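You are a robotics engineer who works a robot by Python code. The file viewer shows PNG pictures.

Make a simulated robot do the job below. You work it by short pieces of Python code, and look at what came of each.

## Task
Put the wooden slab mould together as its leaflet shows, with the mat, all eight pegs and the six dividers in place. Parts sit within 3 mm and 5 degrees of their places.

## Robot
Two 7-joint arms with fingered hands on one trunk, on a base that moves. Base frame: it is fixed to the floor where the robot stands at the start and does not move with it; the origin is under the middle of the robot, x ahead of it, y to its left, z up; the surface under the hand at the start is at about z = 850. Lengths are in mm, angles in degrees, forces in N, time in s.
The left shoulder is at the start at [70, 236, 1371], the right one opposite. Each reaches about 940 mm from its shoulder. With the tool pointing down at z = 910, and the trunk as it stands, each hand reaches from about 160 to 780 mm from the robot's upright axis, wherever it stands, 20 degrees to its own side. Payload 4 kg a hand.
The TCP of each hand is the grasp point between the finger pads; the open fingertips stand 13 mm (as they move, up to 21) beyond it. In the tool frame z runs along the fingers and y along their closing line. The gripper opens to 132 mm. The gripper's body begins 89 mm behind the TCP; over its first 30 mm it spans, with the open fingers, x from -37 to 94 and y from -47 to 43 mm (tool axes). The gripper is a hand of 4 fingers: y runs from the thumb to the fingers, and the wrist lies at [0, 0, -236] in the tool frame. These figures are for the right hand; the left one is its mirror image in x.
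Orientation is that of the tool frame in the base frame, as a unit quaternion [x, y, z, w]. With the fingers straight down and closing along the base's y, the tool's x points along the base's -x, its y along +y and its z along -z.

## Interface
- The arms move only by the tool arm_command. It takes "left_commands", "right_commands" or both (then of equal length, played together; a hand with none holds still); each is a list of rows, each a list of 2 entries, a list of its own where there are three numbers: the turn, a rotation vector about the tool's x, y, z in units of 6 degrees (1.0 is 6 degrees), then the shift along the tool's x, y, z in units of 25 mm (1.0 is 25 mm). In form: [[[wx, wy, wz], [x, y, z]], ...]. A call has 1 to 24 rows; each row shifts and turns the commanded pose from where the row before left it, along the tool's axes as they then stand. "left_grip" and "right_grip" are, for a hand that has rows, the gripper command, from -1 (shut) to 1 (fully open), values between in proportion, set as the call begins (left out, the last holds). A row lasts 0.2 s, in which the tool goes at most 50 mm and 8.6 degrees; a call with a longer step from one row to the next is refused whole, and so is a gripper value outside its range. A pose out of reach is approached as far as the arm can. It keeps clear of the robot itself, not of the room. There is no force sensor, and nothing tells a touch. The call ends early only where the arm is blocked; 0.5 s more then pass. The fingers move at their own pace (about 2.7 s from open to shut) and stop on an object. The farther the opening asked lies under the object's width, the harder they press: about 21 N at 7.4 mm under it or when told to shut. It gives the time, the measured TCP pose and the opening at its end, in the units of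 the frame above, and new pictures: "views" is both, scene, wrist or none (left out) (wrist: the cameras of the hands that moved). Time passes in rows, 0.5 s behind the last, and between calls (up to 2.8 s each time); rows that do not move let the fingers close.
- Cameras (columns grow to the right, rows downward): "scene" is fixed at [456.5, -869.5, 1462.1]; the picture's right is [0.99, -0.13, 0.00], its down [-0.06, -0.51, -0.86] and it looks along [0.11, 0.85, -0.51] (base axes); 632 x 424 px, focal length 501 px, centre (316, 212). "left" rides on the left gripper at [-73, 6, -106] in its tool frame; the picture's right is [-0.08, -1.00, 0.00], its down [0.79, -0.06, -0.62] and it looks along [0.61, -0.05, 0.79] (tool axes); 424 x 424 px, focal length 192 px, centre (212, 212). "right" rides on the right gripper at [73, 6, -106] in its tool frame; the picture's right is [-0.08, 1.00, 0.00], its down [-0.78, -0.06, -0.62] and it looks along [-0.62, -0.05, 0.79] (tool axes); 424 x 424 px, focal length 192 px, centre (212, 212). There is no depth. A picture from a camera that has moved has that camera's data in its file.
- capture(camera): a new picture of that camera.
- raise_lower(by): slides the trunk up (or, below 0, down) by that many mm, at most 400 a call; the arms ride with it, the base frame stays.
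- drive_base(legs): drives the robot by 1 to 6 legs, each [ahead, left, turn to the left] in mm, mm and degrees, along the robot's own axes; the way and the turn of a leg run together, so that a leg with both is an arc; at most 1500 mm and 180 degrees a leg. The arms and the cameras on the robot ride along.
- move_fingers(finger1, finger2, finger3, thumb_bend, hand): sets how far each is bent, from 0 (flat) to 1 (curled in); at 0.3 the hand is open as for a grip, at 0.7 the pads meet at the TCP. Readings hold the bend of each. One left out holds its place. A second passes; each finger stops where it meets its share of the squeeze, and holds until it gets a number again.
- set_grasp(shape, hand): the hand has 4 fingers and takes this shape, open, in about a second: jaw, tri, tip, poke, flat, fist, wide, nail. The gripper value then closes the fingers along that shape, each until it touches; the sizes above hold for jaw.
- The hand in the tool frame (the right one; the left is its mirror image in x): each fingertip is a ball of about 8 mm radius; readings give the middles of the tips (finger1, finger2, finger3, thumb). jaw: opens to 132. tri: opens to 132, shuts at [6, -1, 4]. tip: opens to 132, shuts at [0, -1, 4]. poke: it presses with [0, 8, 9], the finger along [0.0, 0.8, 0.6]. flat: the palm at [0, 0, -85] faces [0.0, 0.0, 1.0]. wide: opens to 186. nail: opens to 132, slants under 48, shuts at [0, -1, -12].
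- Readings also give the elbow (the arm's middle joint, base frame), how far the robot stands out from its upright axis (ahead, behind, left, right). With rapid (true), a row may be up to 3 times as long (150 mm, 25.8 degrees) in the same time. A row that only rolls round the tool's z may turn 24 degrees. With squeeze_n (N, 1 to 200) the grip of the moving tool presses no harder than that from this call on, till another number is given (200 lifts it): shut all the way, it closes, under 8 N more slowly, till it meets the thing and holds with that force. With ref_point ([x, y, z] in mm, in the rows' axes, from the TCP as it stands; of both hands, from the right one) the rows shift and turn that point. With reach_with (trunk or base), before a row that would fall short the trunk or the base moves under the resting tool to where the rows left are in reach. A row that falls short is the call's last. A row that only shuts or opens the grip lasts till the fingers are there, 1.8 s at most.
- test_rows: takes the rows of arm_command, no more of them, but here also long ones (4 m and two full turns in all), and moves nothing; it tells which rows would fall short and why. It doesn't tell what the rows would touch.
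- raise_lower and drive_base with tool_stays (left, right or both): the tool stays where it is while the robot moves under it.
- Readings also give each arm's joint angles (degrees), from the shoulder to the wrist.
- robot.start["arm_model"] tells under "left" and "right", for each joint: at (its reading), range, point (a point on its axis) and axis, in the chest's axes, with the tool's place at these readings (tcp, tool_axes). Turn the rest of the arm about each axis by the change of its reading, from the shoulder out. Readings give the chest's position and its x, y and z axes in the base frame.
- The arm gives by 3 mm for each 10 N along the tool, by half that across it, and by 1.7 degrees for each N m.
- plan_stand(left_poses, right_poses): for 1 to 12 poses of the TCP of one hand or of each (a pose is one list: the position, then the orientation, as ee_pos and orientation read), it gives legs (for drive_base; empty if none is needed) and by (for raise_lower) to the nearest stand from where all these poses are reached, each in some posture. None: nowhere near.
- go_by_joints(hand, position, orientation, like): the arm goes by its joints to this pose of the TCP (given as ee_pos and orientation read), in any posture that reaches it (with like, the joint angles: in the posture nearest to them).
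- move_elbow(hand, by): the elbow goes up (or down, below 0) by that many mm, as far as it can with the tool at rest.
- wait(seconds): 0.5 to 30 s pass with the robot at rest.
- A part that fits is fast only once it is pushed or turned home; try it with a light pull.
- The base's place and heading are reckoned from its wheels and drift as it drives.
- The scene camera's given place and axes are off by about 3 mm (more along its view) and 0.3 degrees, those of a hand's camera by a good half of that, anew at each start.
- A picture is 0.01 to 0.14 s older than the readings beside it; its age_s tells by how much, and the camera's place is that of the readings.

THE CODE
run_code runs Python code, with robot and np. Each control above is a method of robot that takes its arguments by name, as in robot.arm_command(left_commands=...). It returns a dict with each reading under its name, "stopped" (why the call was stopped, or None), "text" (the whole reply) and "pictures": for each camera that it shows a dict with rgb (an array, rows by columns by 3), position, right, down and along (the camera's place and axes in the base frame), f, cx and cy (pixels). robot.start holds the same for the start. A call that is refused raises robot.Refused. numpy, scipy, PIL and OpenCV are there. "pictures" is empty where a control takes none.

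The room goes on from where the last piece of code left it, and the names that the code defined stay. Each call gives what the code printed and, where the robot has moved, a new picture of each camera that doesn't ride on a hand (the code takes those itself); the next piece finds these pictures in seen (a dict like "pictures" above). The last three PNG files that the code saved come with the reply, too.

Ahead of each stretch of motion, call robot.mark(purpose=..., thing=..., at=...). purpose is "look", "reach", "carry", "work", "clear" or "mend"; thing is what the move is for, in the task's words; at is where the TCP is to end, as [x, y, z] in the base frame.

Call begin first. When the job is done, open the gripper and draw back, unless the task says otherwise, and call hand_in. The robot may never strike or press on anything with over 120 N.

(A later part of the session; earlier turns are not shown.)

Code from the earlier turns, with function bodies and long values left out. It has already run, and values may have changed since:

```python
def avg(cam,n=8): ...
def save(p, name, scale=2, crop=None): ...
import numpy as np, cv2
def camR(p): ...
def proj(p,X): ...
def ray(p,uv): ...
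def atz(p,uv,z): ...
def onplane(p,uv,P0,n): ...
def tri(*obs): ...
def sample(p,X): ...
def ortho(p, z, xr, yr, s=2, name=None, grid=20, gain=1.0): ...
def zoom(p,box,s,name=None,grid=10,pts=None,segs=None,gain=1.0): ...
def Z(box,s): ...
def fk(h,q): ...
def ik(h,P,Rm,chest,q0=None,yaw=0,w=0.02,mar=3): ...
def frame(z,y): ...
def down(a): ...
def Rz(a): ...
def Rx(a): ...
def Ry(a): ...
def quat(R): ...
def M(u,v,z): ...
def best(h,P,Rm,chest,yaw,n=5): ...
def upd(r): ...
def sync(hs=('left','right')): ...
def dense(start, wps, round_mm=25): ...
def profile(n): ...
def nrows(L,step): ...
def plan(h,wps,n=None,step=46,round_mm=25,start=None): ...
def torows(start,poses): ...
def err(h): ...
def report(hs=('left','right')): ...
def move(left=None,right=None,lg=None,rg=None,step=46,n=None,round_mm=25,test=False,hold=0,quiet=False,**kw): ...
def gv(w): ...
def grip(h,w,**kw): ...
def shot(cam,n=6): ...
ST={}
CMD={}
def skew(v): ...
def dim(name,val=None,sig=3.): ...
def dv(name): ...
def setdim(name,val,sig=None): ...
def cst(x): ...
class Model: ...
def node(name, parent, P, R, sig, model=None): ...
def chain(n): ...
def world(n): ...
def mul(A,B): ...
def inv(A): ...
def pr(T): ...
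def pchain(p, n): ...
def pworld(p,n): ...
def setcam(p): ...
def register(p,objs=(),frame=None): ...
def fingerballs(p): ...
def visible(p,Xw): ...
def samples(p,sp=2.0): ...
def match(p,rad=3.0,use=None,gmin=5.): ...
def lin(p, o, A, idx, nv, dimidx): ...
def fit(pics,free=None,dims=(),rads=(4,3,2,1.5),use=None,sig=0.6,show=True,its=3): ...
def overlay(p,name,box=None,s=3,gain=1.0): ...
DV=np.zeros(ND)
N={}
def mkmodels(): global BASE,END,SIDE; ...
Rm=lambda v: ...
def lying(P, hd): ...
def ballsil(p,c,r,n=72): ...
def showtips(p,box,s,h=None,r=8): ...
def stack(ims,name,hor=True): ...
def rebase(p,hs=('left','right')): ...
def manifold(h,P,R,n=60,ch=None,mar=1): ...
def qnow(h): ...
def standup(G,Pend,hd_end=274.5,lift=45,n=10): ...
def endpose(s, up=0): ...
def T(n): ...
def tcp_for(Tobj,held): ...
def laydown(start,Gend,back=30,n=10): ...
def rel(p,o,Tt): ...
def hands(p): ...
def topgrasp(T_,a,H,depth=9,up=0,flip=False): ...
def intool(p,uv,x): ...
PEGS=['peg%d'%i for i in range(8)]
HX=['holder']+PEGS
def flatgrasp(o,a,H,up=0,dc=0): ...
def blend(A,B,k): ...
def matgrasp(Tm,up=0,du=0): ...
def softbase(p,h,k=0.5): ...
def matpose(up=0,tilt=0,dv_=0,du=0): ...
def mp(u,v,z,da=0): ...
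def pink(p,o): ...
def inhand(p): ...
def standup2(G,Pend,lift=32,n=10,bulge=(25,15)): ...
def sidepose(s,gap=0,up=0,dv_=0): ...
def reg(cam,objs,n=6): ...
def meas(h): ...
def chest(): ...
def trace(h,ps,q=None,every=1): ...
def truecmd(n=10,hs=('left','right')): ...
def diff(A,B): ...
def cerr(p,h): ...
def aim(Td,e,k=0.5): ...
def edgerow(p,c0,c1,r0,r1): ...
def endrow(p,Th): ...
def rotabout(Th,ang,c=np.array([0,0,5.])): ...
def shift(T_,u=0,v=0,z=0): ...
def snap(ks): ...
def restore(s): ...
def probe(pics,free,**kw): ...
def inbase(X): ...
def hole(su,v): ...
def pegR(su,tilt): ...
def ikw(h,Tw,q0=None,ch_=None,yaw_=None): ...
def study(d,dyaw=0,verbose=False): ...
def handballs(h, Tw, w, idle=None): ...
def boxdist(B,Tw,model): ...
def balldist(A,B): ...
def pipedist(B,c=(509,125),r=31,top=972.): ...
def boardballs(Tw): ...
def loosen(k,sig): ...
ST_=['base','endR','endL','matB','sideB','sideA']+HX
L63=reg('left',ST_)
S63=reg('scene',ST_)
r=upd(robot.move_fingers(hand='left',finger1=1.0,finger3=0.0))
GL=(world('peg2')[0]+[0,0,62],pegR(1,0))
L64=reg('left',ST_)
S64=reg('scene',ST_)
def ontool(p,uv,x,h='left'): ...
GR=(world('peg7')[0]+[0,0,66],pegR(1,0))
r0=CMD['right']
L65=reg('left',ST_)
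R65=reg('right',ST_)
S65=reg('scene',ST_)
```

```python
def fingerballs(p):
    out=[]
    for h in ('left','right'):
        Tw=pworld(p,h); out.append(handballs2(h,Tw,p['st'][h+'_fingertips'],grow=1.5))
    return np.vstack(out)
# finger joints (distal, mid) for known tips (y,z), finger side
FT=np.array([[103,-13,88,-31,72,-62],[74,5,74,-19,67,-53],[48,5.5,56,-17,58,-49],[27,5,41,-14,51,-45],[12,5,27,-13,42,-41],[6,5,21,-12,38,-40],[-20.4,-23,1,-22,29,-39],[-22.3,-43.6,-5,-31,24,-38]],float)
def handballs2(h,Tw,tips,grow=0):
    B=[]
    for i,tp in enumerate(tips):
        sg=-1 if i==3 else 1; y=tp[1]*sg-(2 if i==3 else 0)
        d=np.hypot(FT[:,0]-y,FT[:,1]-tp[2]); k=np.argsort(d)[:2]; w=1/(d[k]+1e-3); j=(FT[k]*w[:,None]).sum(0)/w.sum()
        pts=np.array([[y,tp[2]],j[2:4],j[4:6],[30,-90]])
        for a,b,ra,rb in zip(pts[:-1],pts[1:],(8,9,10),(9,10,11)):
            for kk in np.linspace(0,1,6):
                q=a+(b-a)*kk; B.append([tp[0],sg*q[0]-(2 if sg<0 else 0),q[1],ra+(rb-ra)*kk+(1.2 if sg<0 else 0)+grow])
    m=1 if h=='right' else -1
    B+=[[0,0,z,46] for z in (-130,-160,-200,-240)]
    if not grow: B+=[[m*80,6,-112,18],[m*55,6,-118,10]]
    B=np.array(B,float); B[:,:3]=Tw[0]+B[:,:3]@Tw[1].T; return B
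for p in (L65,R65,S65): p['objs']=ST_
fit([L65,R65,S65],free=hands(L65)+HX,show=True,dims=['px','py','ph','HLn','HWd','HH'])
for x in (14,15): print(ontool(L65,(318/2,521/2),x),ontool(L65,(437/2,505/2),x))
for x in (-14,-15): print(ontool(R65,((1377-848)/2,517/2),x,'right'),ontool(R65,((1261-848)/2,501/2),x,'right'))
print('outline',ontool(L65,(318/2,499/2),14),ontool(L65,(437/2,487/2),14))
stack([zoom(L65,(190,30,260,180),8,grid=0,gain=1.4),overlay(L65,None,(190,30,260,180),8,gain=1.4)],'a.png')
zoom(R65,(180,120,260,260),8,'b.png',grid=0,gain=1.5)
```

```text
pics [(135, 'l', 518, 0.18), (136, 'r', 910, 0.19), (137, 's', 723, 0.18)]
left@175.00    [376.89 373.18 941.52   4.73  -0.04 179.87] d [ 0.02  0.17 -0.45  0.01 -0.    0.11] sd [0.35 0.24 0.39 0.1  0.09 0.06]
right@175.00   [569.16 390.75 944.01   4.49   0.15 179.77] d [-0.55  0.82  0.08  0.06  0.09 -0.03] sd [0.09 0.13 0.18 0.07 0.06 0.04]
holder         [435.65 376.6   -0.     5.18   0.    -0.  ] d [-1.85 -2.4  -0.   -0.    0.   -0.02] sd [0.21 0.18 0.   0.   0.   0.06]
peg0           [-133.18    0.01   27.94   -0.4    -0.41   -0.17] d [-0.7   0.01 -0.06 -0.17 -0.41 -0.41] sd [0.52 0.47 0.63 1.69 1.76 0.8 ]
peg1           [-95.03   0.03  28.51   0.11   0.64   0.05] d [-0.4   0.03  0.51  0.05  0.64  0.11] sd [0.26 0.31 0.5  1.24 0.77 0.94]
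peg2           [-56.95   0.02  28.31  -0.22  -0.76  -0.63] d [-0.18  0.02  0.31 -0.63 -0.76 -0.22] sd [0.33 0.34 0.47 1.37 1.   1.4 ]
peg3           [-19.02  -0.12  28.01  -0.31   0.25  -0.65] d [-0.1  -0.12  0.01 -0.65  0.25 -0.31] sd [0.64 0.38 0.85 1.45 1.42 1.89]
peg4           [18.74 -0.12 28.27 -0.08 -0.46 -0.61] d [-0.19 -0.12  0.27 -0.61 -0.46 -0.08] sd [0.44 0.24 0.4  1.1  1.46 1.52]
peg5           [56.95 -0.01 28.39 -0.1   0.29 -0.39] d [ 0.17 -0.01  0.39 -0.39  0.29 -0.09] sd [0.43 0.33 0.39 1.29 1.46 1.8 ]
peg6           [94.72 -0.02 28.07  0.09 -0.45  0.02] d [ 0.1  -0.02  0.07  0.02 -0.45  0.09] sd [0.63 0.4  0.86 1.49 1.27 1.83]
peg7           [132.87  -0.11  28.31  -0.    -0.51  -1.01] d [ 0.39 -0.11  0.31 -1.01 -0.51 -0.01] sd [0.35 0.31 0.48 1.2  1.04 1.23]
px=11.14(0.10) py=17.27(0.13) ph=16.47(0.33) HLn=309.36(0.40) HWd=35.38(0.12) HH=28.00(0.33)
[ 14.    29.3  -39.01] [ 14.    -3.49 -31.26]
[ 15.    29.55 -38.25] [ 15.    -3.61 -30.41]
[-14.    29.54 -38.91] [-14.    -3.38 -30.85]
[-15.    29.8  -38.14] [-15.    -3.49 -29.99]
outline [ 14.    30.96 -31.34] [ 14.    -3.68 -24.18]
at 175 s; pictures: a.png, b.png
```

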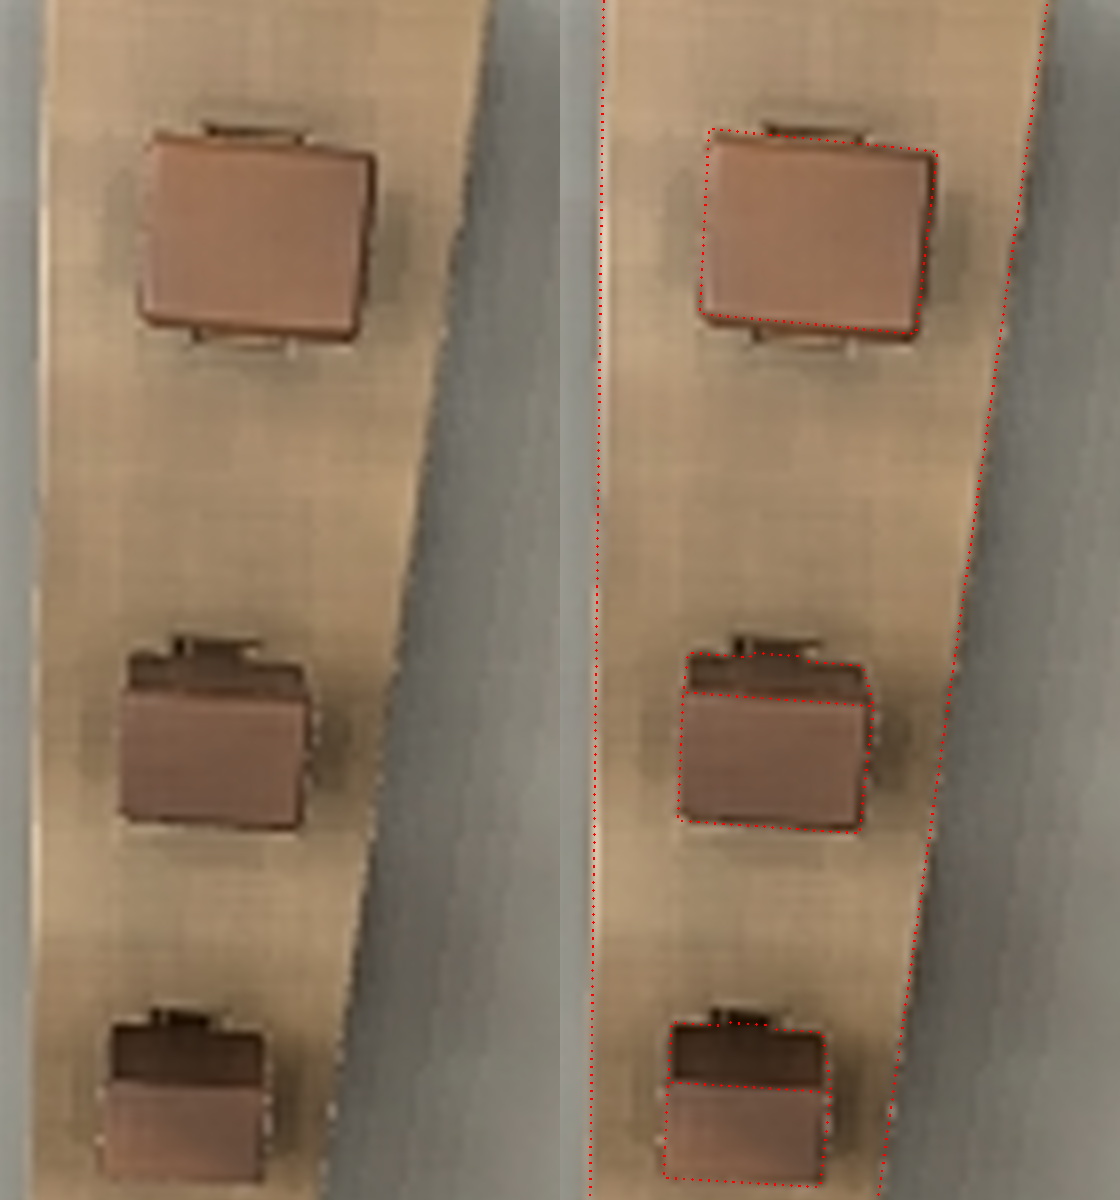

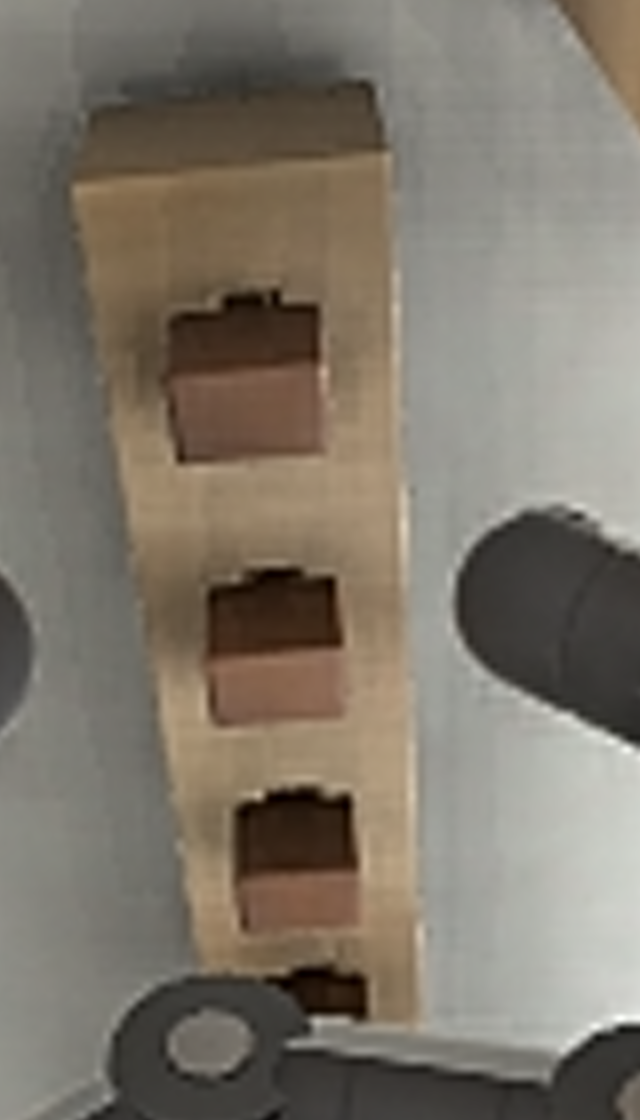

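```python
FT[-1]=[-22.3,-43.6,-3.5,-31,29.5,-39]
def peggrasp(i,su,off=1.0,up=0,depth=5.5):
    Hh=world('holder'); P=world('peg%d'%i)[0].copy(); P[2]=850.4+28.25+dv('ph')-depth+4.6+up
    R=Hh[1]@down(-90)
    return P+Hh[1][:,0]*su*off+R[:,1]*0.6,R
GL=peggrasp(2,-1); GR=peggrasp(6,1)
eL=cerr(L65,'left'); eR=cerr(R65,'right'); print(eL,eR)
for h,G in (('left',GL),('right',GR)):
    B=handballs2(h,G,ST[h+'_fingertips']); print(h,{o:round(boxdist(B,world(o),N[o]['model']),1) for o in ST_})
robot.mark(purpose='reach',thing='peg',at=GL[0].tolist())
gl=aim(GL,eL,0.6); gr=aim(GR,eR,0.6)
move(left=[gl],right=[(gr[0]+[2,0,38],gr[1]),gr],n=6,round_mm=20)
L66=reg('left',ST_); R66=reg('right',ST_); S66=reg('scene',ST_)
fit([L66,R66,S66],free=hands(L66),show=True)
for p,h,G in ((L66,'left',GL),(R66,'right',GR)): print(h,diff(pworld(p,h),G),cerr(p,h))
stack([overlay(L66,None,(130,100,300,280),5,gain=1.3),overlay(R66,None,(130,100,300,280),5,gain=1.3)],'a.png')
```

```text
[-1.25 -0.07  0.87 -0.13 -0.05  0.3 ] [ 1.86  0.61 -0.34 -0.24  0.13  0.06]
left {'base': np.float64(194.5), 'endR': np.float64(292.2), 'endL': np.float64(165.7), 'matB': np.float64(215.4), 'sideB': np.float64(360.9), 'sideA': np.float64(188.7), 'holder': np.float64(5.6), 'peg0': np.float64(62.8), 'peg1': np.float64(27.1), 'peg2': np.float64(9.1), 'peg3': np.float64(23.2), 'peg4': np.float64(47.9), 'peg5': np.float64(82.7), 'peg6': np.float64(118.9), 'peg7': np.float64(156.2)}
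right {'base': np.float64(34.5), 'endR': np.float64(205.8), 'endL': np.float64(15.0), 'matB': np.float64(57.6), 'sideB': np.float64(162.8), 'sideA': np.float64(34.7), 'holder': np.float64(5.7), 'peg0': np.float64(193.2), 'peg1': np.float64(155.2), 'peg2': np.float64(118.3), 'peg3': np.float64(81.8), 'peg4': np.float64(47.6), 'peg5': np.float64(22.4), 'peg6': np.float64(9.6), 'peg7': np.float64(27.4)}
left pos [378.74 369.35 894.  ] err [ 0.   -1.47  0.3 ] rot [-0.31 -0.04  0.04] w 120.6 q [67, 28, -123, 131, -68, -44, 97]
right pos [530.47 385.25 894.  ] err [ 0.55  1.   -0.42] rot [-0.26  0.07 -0.1 ] w 119.5 q [76, -14, -117, 80, -65, -10, -80]
pics [(138, 'l', 602, 0.21), (139, 'r', 907, 0.35), (140, 's', 686, 0.17)]
left@176.90    [378.33 371.82 894.98   5.14   0.05 179.84] d [-0.66  0.87  1.17  0.01 -0.02  0.01] sd [0.04 0.04 0.1  0.09 0.06 0.02]
right@176.90   [ 530.05  387.72  894.7     5.16   -0.17 -179.89] d [ 0.28  1.2   0.12  0.25 -0.14 -0.03] sd [0.03 0.04 0.06 0.04 0.04 0.02]
left [ 0.99 -0.21  0.76 -0.16  0.03 -0.15] [ 0.24 -0.25  1.29 -0.24  0.    0.03]
right [-0.32  1.56  0.48  0.12 -0.16 -0.14] [ 0.8   1.92  0.28 -0.03 -0.08 -0.1 ]
at 177 s; pictures: scene, a.png
```

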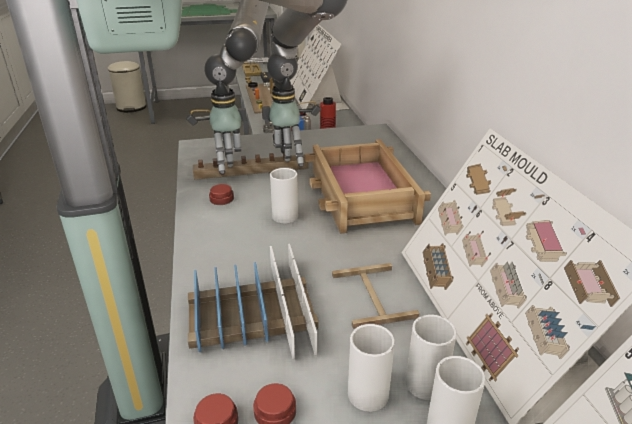

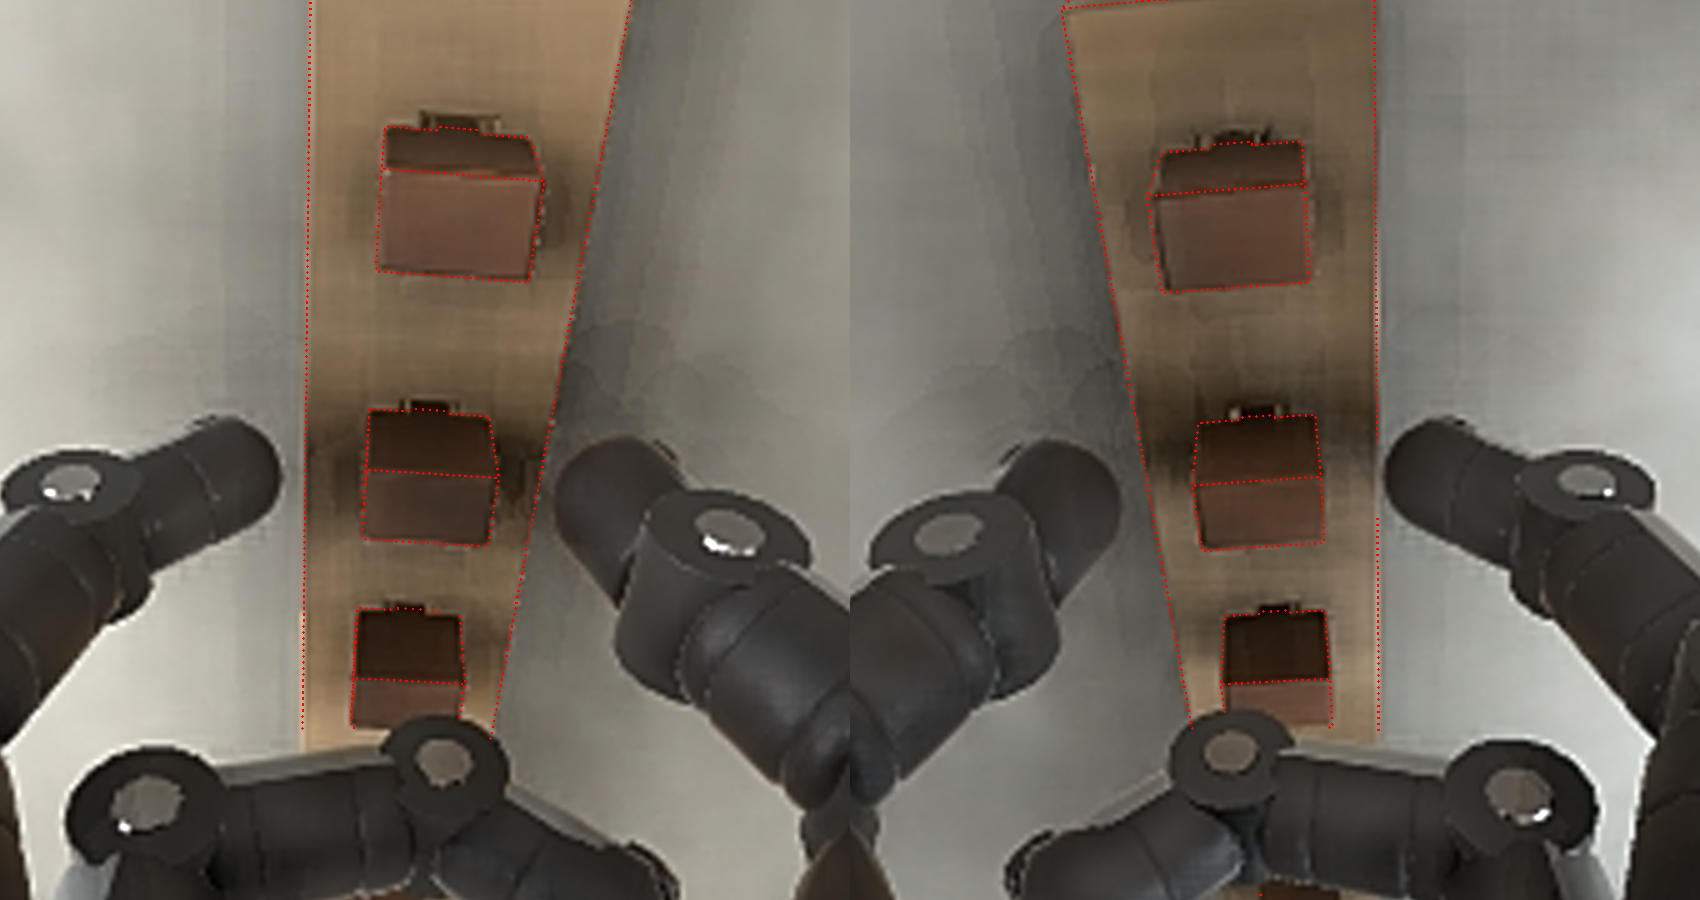

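```python
r=upd(robot.move_fingers(hand='left',finger2=0.70,thumb_bend=0.70)); print(r['stopped'],ST['left_bend'],ST['left_fingertips'])
r=upd(robot.move_fingers(hand='right',finger2=0.70,thumb_bend=0.70)); print(r['stopped'],ST['right_bend'],ST['right_fingertips'],ST['left_bend'],ST['left_fingertips'])
L67=reg('left',ST_); R67=reg('right',ST_)
for k in ('peg2','peg6'): loosen(k,[1,1,1,5,5,5])
fit([L67,R67],free=hands(L67)+['peg2','peg6'],show=True,use=HX)
stack([overlay(L67,None,(130,100,300,280),5,gain=1.3),overlay(R67,None,(130,100,300,280),5,gain=1.3)],'a.png')
```

```text
None [0.0, 0.62, 1.0, 0.7] [[-23.0, 104.2, -14.3], [-0.2, 18.8, 8.0], [22.3, -22.3, -43.6], [0.3, -11.8, 4.8]]
None [0.0, 0.61, 1.0, 0.7] [[22.4, 102.8, -13.6], [-0.2, 20.1, 8.1], [-23.1, -22.0, -43.8], [0.4, -9.8, 3.9]] [0.0, 0.62, 1.0, 0.7] [[-23.0, 104.2, -14.3], [-0.1, 20.3, 6.8], [22.3, -22.3, -43.6], [0.9, -11.5, 3.7]]
pics [(141, 'l', 504, 0.27), (142, 'r', 377, 0.27)]
left@179.40    [377.63 375.61 895.75   5.2    0.08 179.75] d [-0.33  1.5   0.94  0.02  0.04  0.07] sd [0.04 0.05 0.12 0.1  0.06 0.03]
right@179.40   [530.02 390.21 896.17   5.2   -0.11 179.78] d [ 0.68  0.91  0.74 -0.01 -0.07  0.09] sd [0.09 0.06 0.18 0.1  0.08 0.04]
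peg2           [-56.67  -0.98  29.04   0.78  -2.04   5.79] d [ 0.29 -1.    0.73  6.43 -1.25  1.15] sd [0.27 0.28 0.25 1.17 1.03 1.29]
peg6           [95.58 -1.08 28.79  0.83 -3.37  5.46] d [ 0.86 -1.06  0.72  5.46 -2.87  0.91] sd [0.47 0.34 0.25 1.93 1.66 1.98]
at 179 s; pictures: scene, a.png
```

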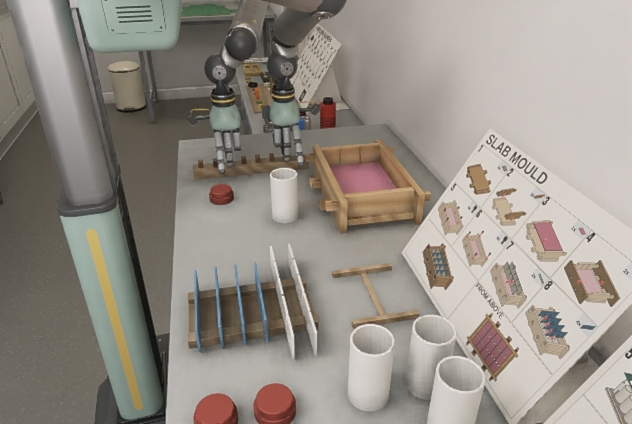

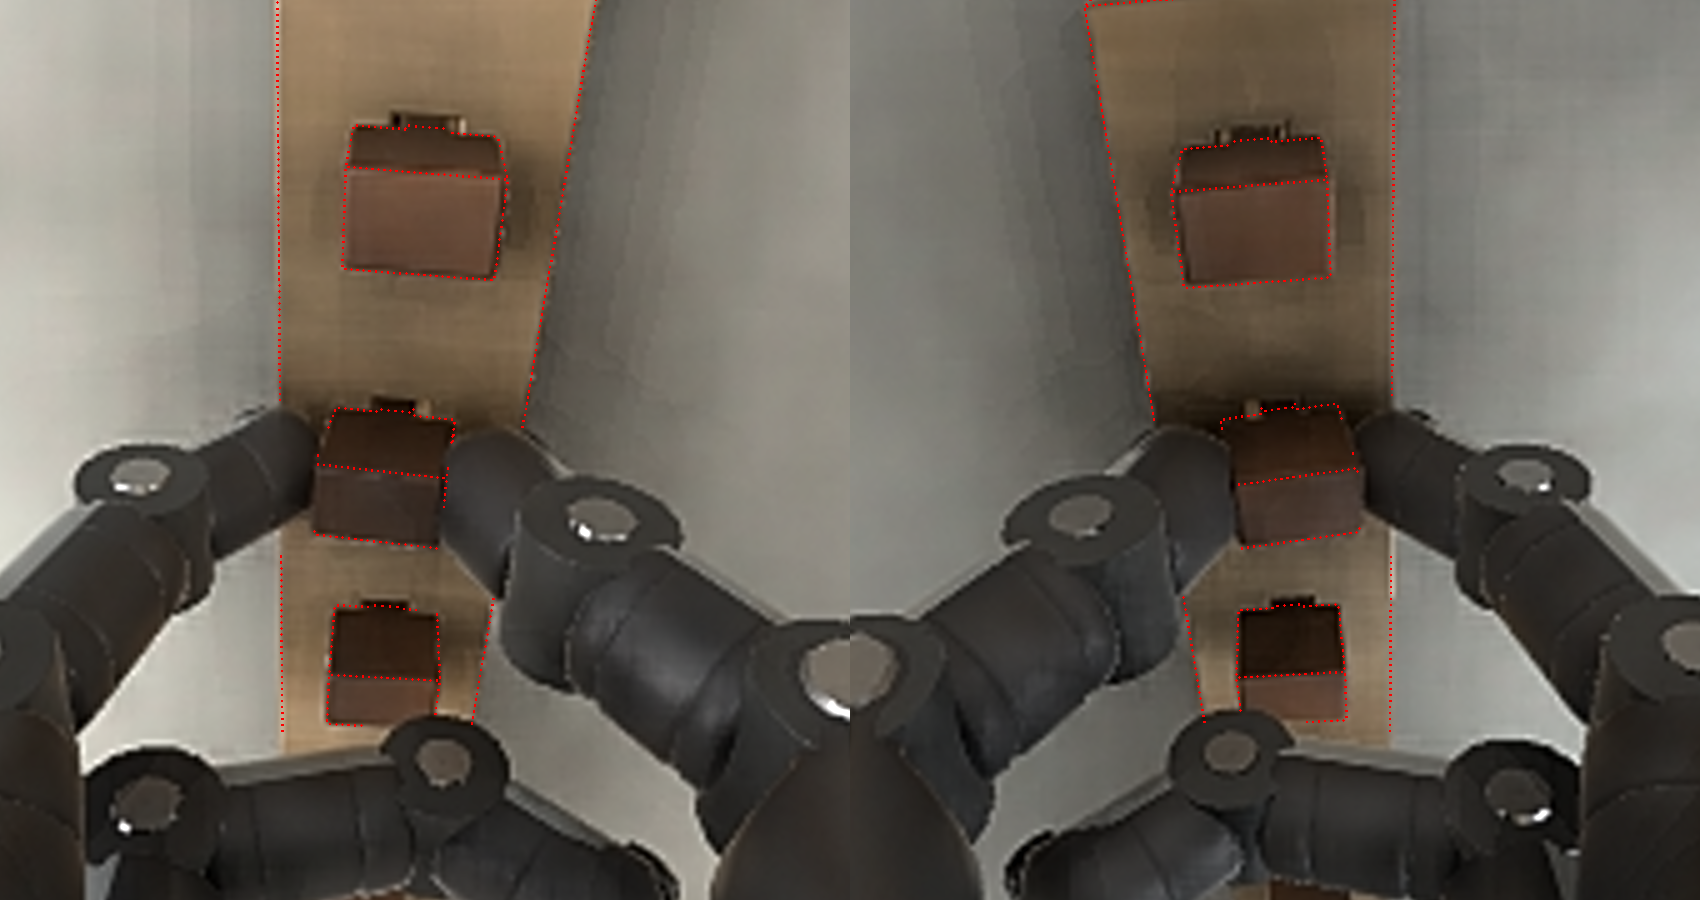

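```python
robot.mark(purpose='mend',thing='peg',at=shift(CMD['left'],v=6)[0].tolist())
move(left=[shift(CMD['left'],v=6,z=0.5)],right=[shift(CMD['right'],v=6,z=0.5)],n=2)
for h in ('left','right'): print(ST[h+'_bend'],ST[h+'_fingertips'])
L68=reg('left',ST_); R68=reg('right',ST_); S68=reg('scene',ST_)
for k in ('peg2','peg6'): loosen(k,[1,1,1,5,5,5])
fit([L68,R68],free=hands(L68)+['peg2','peg6'],show=True,use=HX)
print(cerr(L68,'left'),cerr(R68,'right'))
print(probe([R68,S68],['holder']), probe([R66,S66],['holder']))
stack([overlay(L68,None,(130,100,300,280),5,gain=1.3),overlay(R68,None,(130,100,300,280),5,gain=1.3)],'a.png')
```

```text
left pos [379.65 376.05 895.9 ] err [ 1.37 -0.76  1.7 ] rot [-0.65 -0.05  0.04] w 101.1 q [67, 30, -123, 132, -68, -44, 95]
right pos [529.78 390.85 895.2 ] err [0.31 0.62 0.28] rot [-0.49  0.06 -0.21] w 99.3 q [76, -15, -117, 79, -65, -9, -80]
[0.0, 0.6, 1.0, 0.7] [[-23.0, 104.2, -14.3], [-0.4, 21.8, 8.8], [22.3, -22.3, -43.6], [0.1, -8.7, 2.7]]
[0.0, 0.6, 1.0, 0.7] [[22.4, 102.8, -13.6], [0.0, 23.4, 8.2], [-23.1, -22.0, -43.8], [0.5, -7.6, 1.9]]
pics [(143, 'l', 506, 0.21), (144, 'r', 391, 0.24)]
left@180.30    [377.42 378.29 896.03   5.18   0.05 179.47] d [-1.13  0.39  0.66 -0.   -0.01  0.02] sd [0.04 0.05 0.12 0.1  0.06 0.03]
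right@180.30   [529.7  392.66 896.35   5.17  -0.1  179.68] d [ 0.84  0.32  0.63 -0.01 -0.05  0.09] sd [0.08 0.06 0.17 0.1  0.07 0.04]
peg2           [-56.8   -1.09  29.18   0.03  -1.92   5.59] d [-0.13 -0.11  0.14 -0.21  0.12 -0.76] sd [0.27 0.29 0.24 1.36 1.03 1.37]
peg6           [95.93 -1.22 28.95 -0.06 -4.64  6.31] d [ 0.35 -0.14  0.16  0.86 -1.27 -0.83] sd [0.43 0.31 0.23 1.62 1.56 1.72]
[-0.21  0.23  1.83 -0.6  -0.03  0.07] [ 0.91  0.88  1.42 -0.45 -0.05 -0.09]
{'holder': array([-0.06, -0.09, -0.  ,  0.  ,  0.  , -0.04])} {'holder': array([ 0.  , -0.27, -0.  ,  0.  ,  0.  , -0.07])}
at 180 s; pictures: scene, a.png
```

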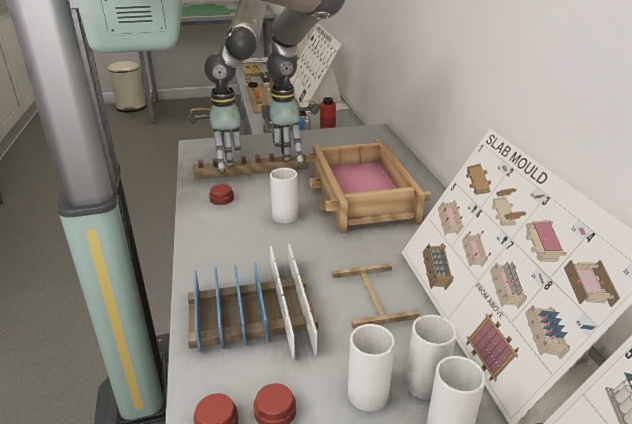

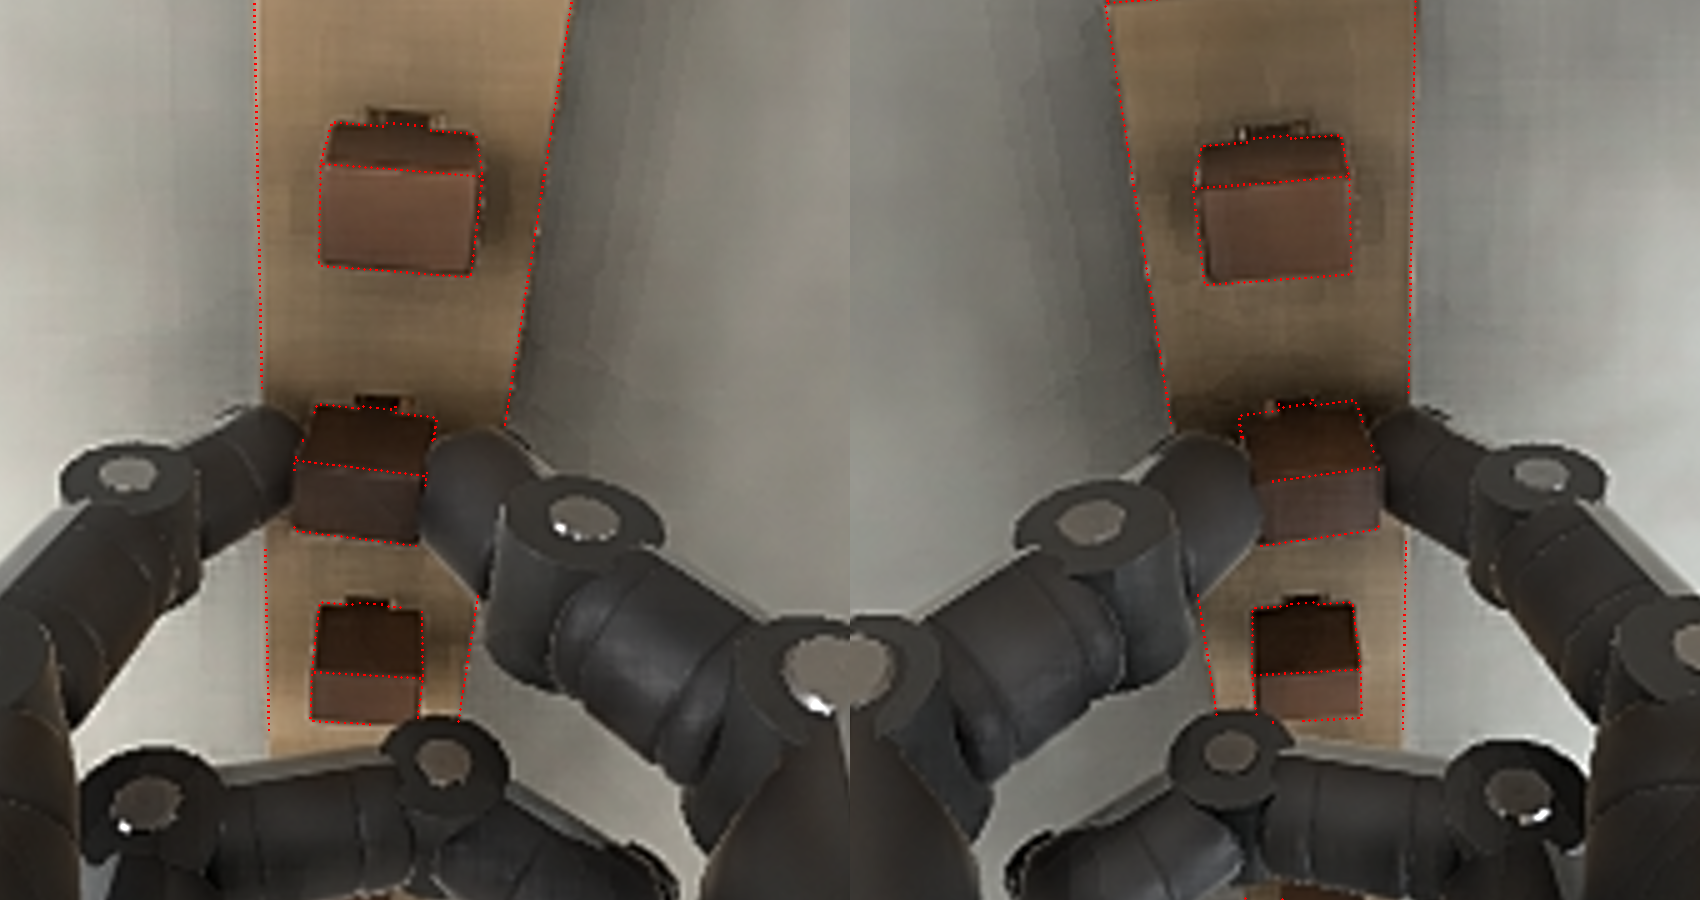

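```python
r=upd(robot.move_fingers(hand='left',finger2=0.635)); print(r['stopped'],ST['left_bend'],ST['left_fingertips'])
L69=reg('left',ST_)
loosen('peg2',[1,1,1,5,5,5])
fit([L69],free=[L69['alias']['left'],'peg2'],show=True,use=HX)
print(cerr(L69,'left'))
stack([zoom(L68,(150,150,260,240),8,grid=0,gain=1.5),zoom(L69,(150,150,260,240),8,grid=0,gain=1.5)],'a.png')
```

```text
None [0.0, 0.64, 1.0, 0.69] [[-23.0, 104.2, -14.3], [0.3, 18.1, 5.4], [22.3, -22.3, -43.6], [0.1, -14.3, 4.8]]
pics [(146, 'l', 506, 0.23)]
left@181.60    [377.08 377.56 895.22   5.19  -0.01 179.87] d [-0.64  0.37  1.07  0.03  0.02  0.13] sd [0.04 0.04 0.11 0.1  0.06 0.03]
peg2           [-56.73   0.73  29.19   0.01  -2.28  -1.36] d [ 0.07  1.82  0.01 -6.94 -0.36 -0.28] sd [0.49 0.53 0.78 2.03 1.29 1.73]
[-0.55 -0.5   1.02 -0.21 -0.05  0.08]
at 182 s; pictures: scene, a.png
```

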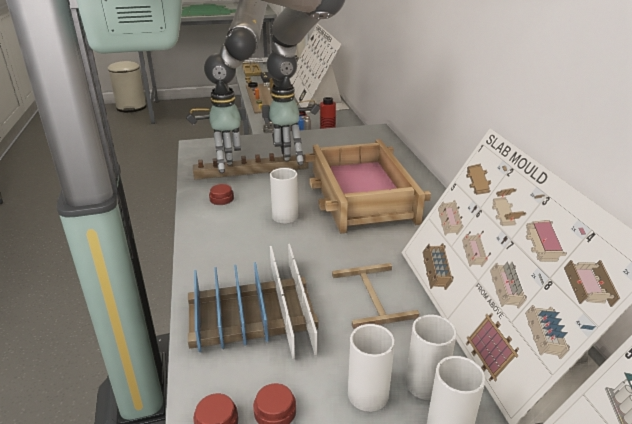

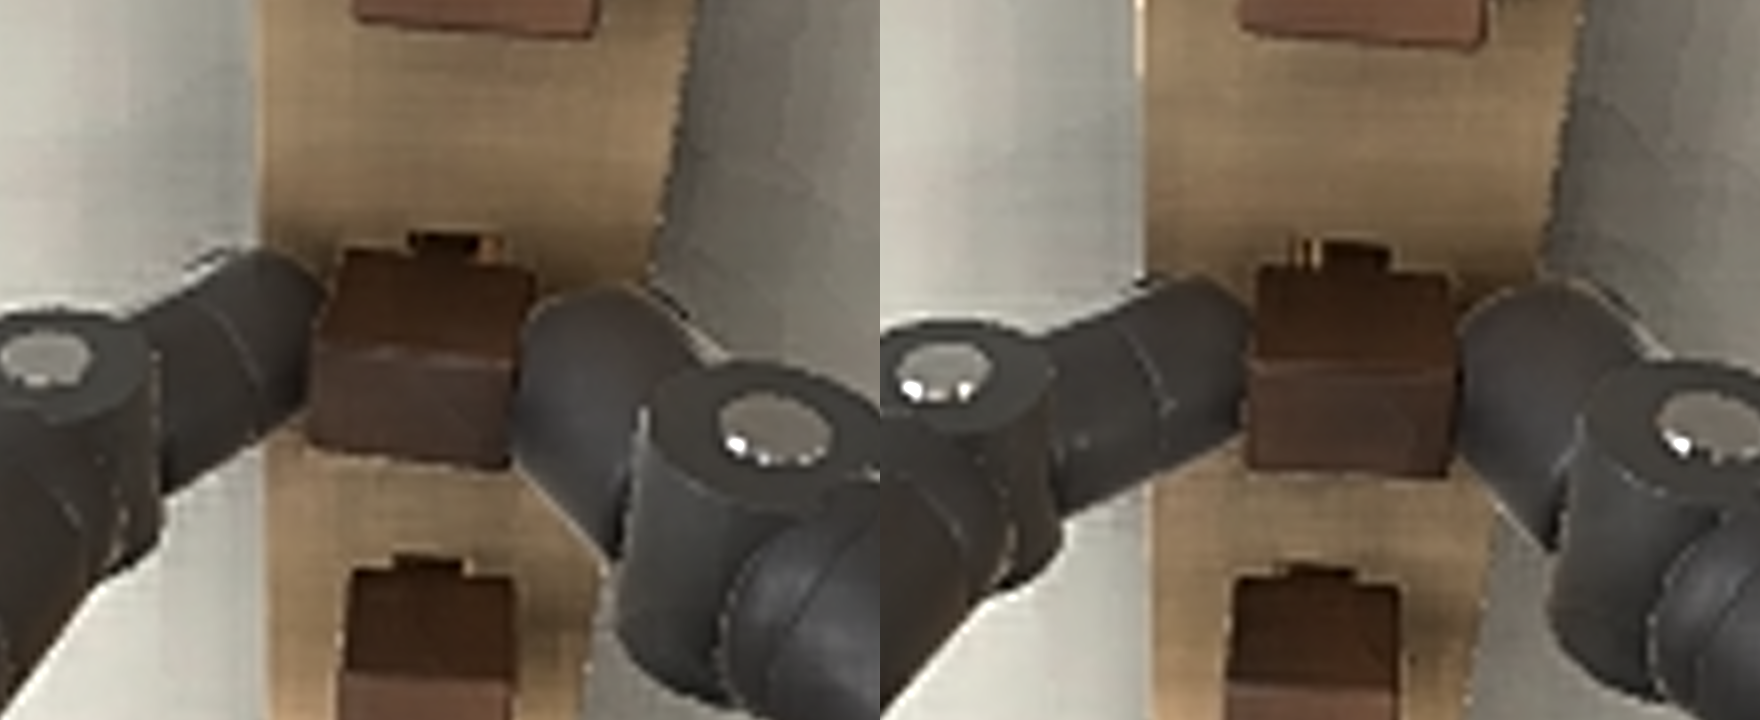

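```python
r=upd(robot.move_fingers(hand='right',finger2=0.64)); print(r['stopped'],ST['right_bend'],ST['right_fingertips'])
R69=reg('right',ST_)
loosen('peg6',[1,1,1,5,5,5]); N['peg6']['R']=N['peg6']['R0']=np.eye(3); N['peg6']['P'][1]=N['peg6']['P0'][1]=0.5
fit([R69],free=[R69['alias']['right'],'peg6'],show=True,use=HX)
HL=mul(inv(pworld(L69,'left')),world('peg2')); HR=mul(inv(pworld(R69,'right')),world('peg6')); print(pr(HL),pr(HR))
robot.mark(purpose='carry',thing='peg',at=shift(CMD['left'],z=40)[0].tolist())
move(left=[shift(CMD['left'],v=-0.5,z=40)],right=[shift(CMD['right'],v=-0.5,z=40)],n=6)
for h in ('left','right'): print(ST[h+'_bend'],ST[h+'_fingertips'])
PEG=N['peg0']['model']
node('pL','left',HL[0],HL[1],[0.7,0.7,0.7,4,4,3],PEG); node('pR','right',HR[0],HR[1],[0.7,0.7,0.7,4,4,3],PEG)
for k in ('peg2','peg6'): ST_.remove(k)
L70=reg('left',ST_+['pL','pR']); R70=reg('right',ST_+['pL','pR']); S70=reg('scene',ST_+['pL','pR'])
stack([zoom(L70,(165,130,255,230),10,grid=0,gain=1.5),zoom(R70,(165,130,255,230),10,grid=0,gain=1.5)],'a.png'); zoom(S70,(200,110,320,190),10,'b.png',grid=0,gain=1.2)
```

```text
None [0.0, 0.6, 1.0, 0.69] [[22.4, 102.8, -13.6], [0.1, 22.9, 6.6], [-23.1, -22.0, -43.8], [-0.5, -8.5, 1.7]]
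pics [(147, 'r', 378, 0.27)]
right@182.90   [ 529.4   392.39  895.3     5.17   -0.13 -179.98] d [ 0.06  0.76  0.25 -0.01 -0.08  0.03] sd [0.08 0.06 0.17 0.1  0.07 0.05]
peg6           [95.17 -0.72 29.32 -1.27 -2.53  6.46] d [-0.76 -1.22  0.36  6.43 -2.6  -1.13] sd [0.64 0.43 0.81 1.98 2.12 2.14]
[  0.99   4.18  15.68  -0.1    2.26 178.77] [  -0.19    6.39   15.62    1.15    2.39 -173.56]
left pos [377.25 374.16 934.9 ] err [-1.07 -2.16  0.7 ] rot [-0.19 -0.15 -0.07] w 101.6 q [70, 28, -120, 138, -76, -41, 105]
right pos [529.48 389.26 935.2 ] err [-0.03 -0.48  0.28] rot [-0.14 -0.04 -0.1 ] w 100.8 q [80, -14, -113, 85, -69, -8, -77]
[0.0, 0.63, 1.0, 0.66] [[-23.0, 104.2, -14.3], [0.2, 20.8, 4.9], [22.3, -22.3, -43.6], [-0.6, -8.9, -1.1]]
[0.0, 0.6, 1.0, 0.7] [[22.4, 102.8, -13.6], [-0.4, 23.8, 6.0], [-23.1, -22.0, -43.8], [-0.2, -9.1, 3.4]]
at 185 s; pictures: scene, a.png, b.png
```

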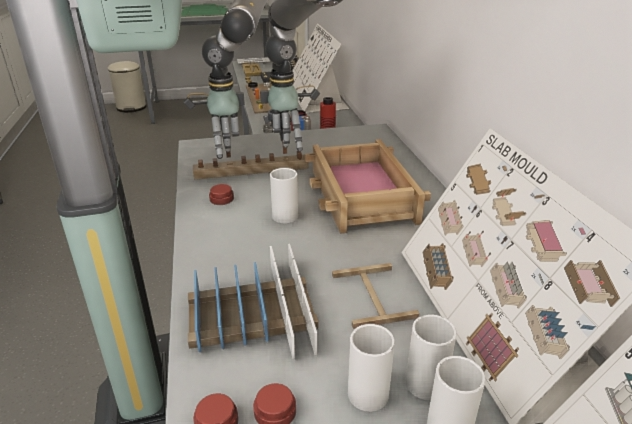

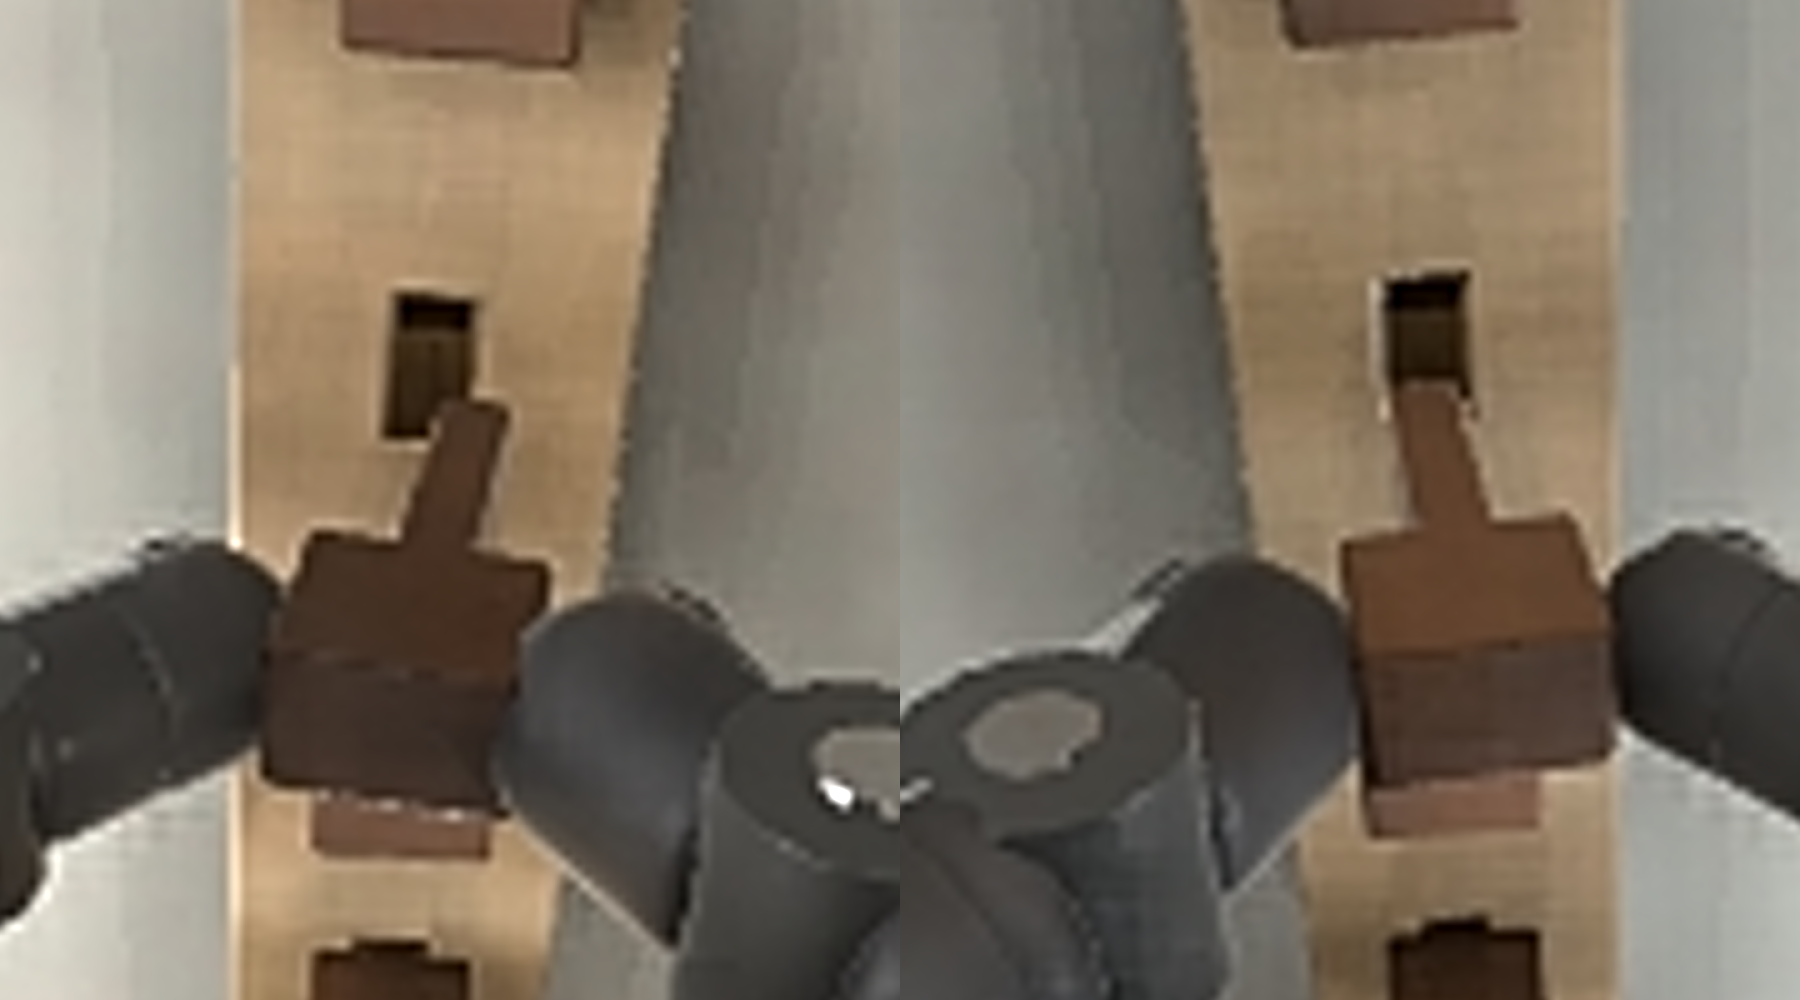

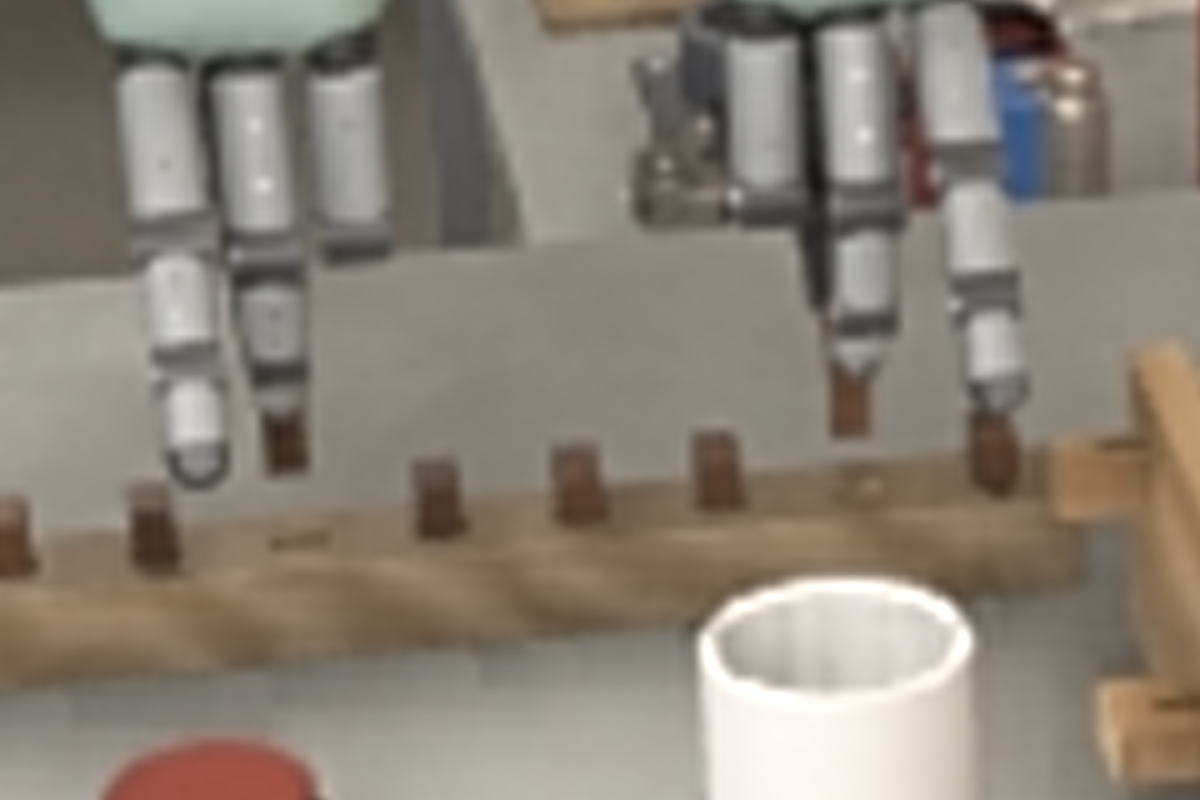

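```python
px,py,ph,psy,psl=[dim(n) for n in ('px','py','ph','psy','psl')]
PEG=Model([[[-px/2,px/2],[-py/2,py/2],[0,ph]],[[-px/2,px/2],[-psy/2,psy/2],[-psl,0]]])
for k in PEGS+['pL','pR']: N[k]['model']=PEG
zz=Z((165,130,255,230),10)
L70['pts']=[('pL',(-px/2,-psy/2,-psl),zz(445,398)),('pL',(-px/2,psy/2,-psl),zz(512,405)),('pL',(-px/2,-py/2,cst(0)),zz(308,532)),('pL',(-px/2,py/2,cst(0)),zz(552,562)),('pL',(px/2,-py/2,ph),zz(262,783)),('pL',(px/2,py/2,ph),zz(503,812)),('pL',(-px/2,-py/2,ph),zz(272,648))]
R70['pts']=[('pR',(px/2,psy/2,-psl),zz(1395-900,385)),('pR',(px/2,-psy/2,-psl),zz(1460-900,378)),('pR',(px/2,py/2,cst(0)),zz(1340-900,540)),('pR',(px/2,-py/2,cst(0)),zz(1573-900,512)),('pR',(-px/2,py/2,ph),zz(1368-900,790)),('pR',(-px/2,-py/2,ph),zz(1617-900,758)),('pR',(px/2,-py/2,ph),zz(1608-900,632))]
loosen('pL',[0.8,3,4,15,8,6]); loosen('pR',[0.8,3,3,15,8,6])
fit([L70,R70],free=['pL','pR'],dims=['psl','psy'],rads=(0,),its=6)
L70['pts']=[];R70['pts']=[]
fit([L70,R70,S70],free=['pL','pR']+hands(L70),dims=['psl','psy','px','py','ph'],rads=(2,1.5,1.5))
stack([overlay(L70,None,(165,130,255,230),10,gain=1.5),overlay(R70,None,(165,130,255,230),10,gain=1.5)],'a.png'); overlay(S70,'b.png',(200,110,320,190),10,gain=1.2)
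```

```text
<string>:218: RuntimeWarning: divide by zero encountered in scalar divide
<string>:218: RuntimeWarning: invalid value encountered in scalar divide
numpy/linalg/_linalg.py:2431: RuntimeWarning: invalid value encountered in det
  r = _umath_linalg.det(a, signature=signature)
Traceback (most recent call last):
  File "code118", line 8, in <module>
    fit([L70,R70],free=['pL','pR'],dims=['psl','psy'],rads=(0,),its=6)
    ~~~^^^^^^^^^^^^^^^^^^^^^^^^^^^^^^^^^^^^^^^^^^^^^^^^^^^^^^^^^^^^^^^
numpy.linalg.LinAlgError: SVD did not converge
at 185 s; pictures: none, as the robot has not moved
```

```python
setdim('psl',22,3); setdim('psy',5.2,0.7)
print(np.isnan(DV).sum(),[k for k in N if np.isnan(N[k]['P']).any() or np.isnan(N[k]['R']).any()])
for k in ('pL','pR'): N[k]['P']=N[k]['P0'].copy(); N[k]['R']=N[k]['R0'].copy()
fit([L70,R70],free=['pL','pR'],dims=['psl','psy'],rads=(0,),its=6)
L70['pts']=[];R70['pts']=[]
fit([L70,R70,S70],free=['pL','pR']+hands(L70),dims=['psl','psy','px','py','ph'],rads=(2,1.5,1.5))
stack([overlay(L70,None,(165,130,255,230),10,gain=1.5),overlay(R70,None,(165,130,255,230),10,gain=1.5)],'a.png'); overlay(S70,'b.png',(200,110,320,190),10,gain=1.2)
```

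```text
0 ['pL', 'pR']
pics [(148, 'l', 14, 0.23), (149, 'r', 14, 0.15)]
pL             [   1.66    4.48   15.85   -0.01    0.61 -172.18] d [ 0.67  0.3   0.17  9.04 -1.66 -0.13] sd [0.64 0.18 1.11 0.75 1.46 1.38]
pR             [  -0.4     8.04   16.52   -1.47    0.01 -176.47] d [-0.21  1.64  0.9  -2.92 -2.38 -2.56] sd [0.63 0.18 1.1  0.73 1.45 1.39]
psl=24.23(1.49) psy=5.40(0.41)
pics [(148, 'l', 482, 0.21), (149, 'r', 838, 0.27), (150, 's', 740, 0.17)]
pL             [   0.83    4.43   14.25    0.14    0.8  -172.39] d [-0.16  0.25 -1.43  8.84 -1.45  0.  ] sd [0.19 0.15 0.28 0.75 0.87 1.22]
pR             [  -0.53    7.81   16.54    0.03    0.21 -175.19] d [-0.34  1.42  0.91 -1.61 -2.2  -1.08] sd [0.19 0.12 0.28 0.59 0.77 1.06]
left@184.60    [376.16 377.27 934.7    5.13   0.03 179.85] d [-0.79  1.25  0.09  0.02  0.02  0.08] sd [0.08 0.1  0.18 0.1  0.07 0.03]
right@184.60   [ 528.27  392.61  935.14    5.13   -0.08 -179.86] d [ 0.35  0.7   0.08  0.18 -0.02 -0.01] sd [0.05 0.06 0.11 0.04 0.05 0.03]
psl=24.25(0.87) psy=5.40(0.24) px=11.22(0.09) py=17.34(0.12) ph=16.05(0.18)
at 185 s; pictures: a.png, b.png
```

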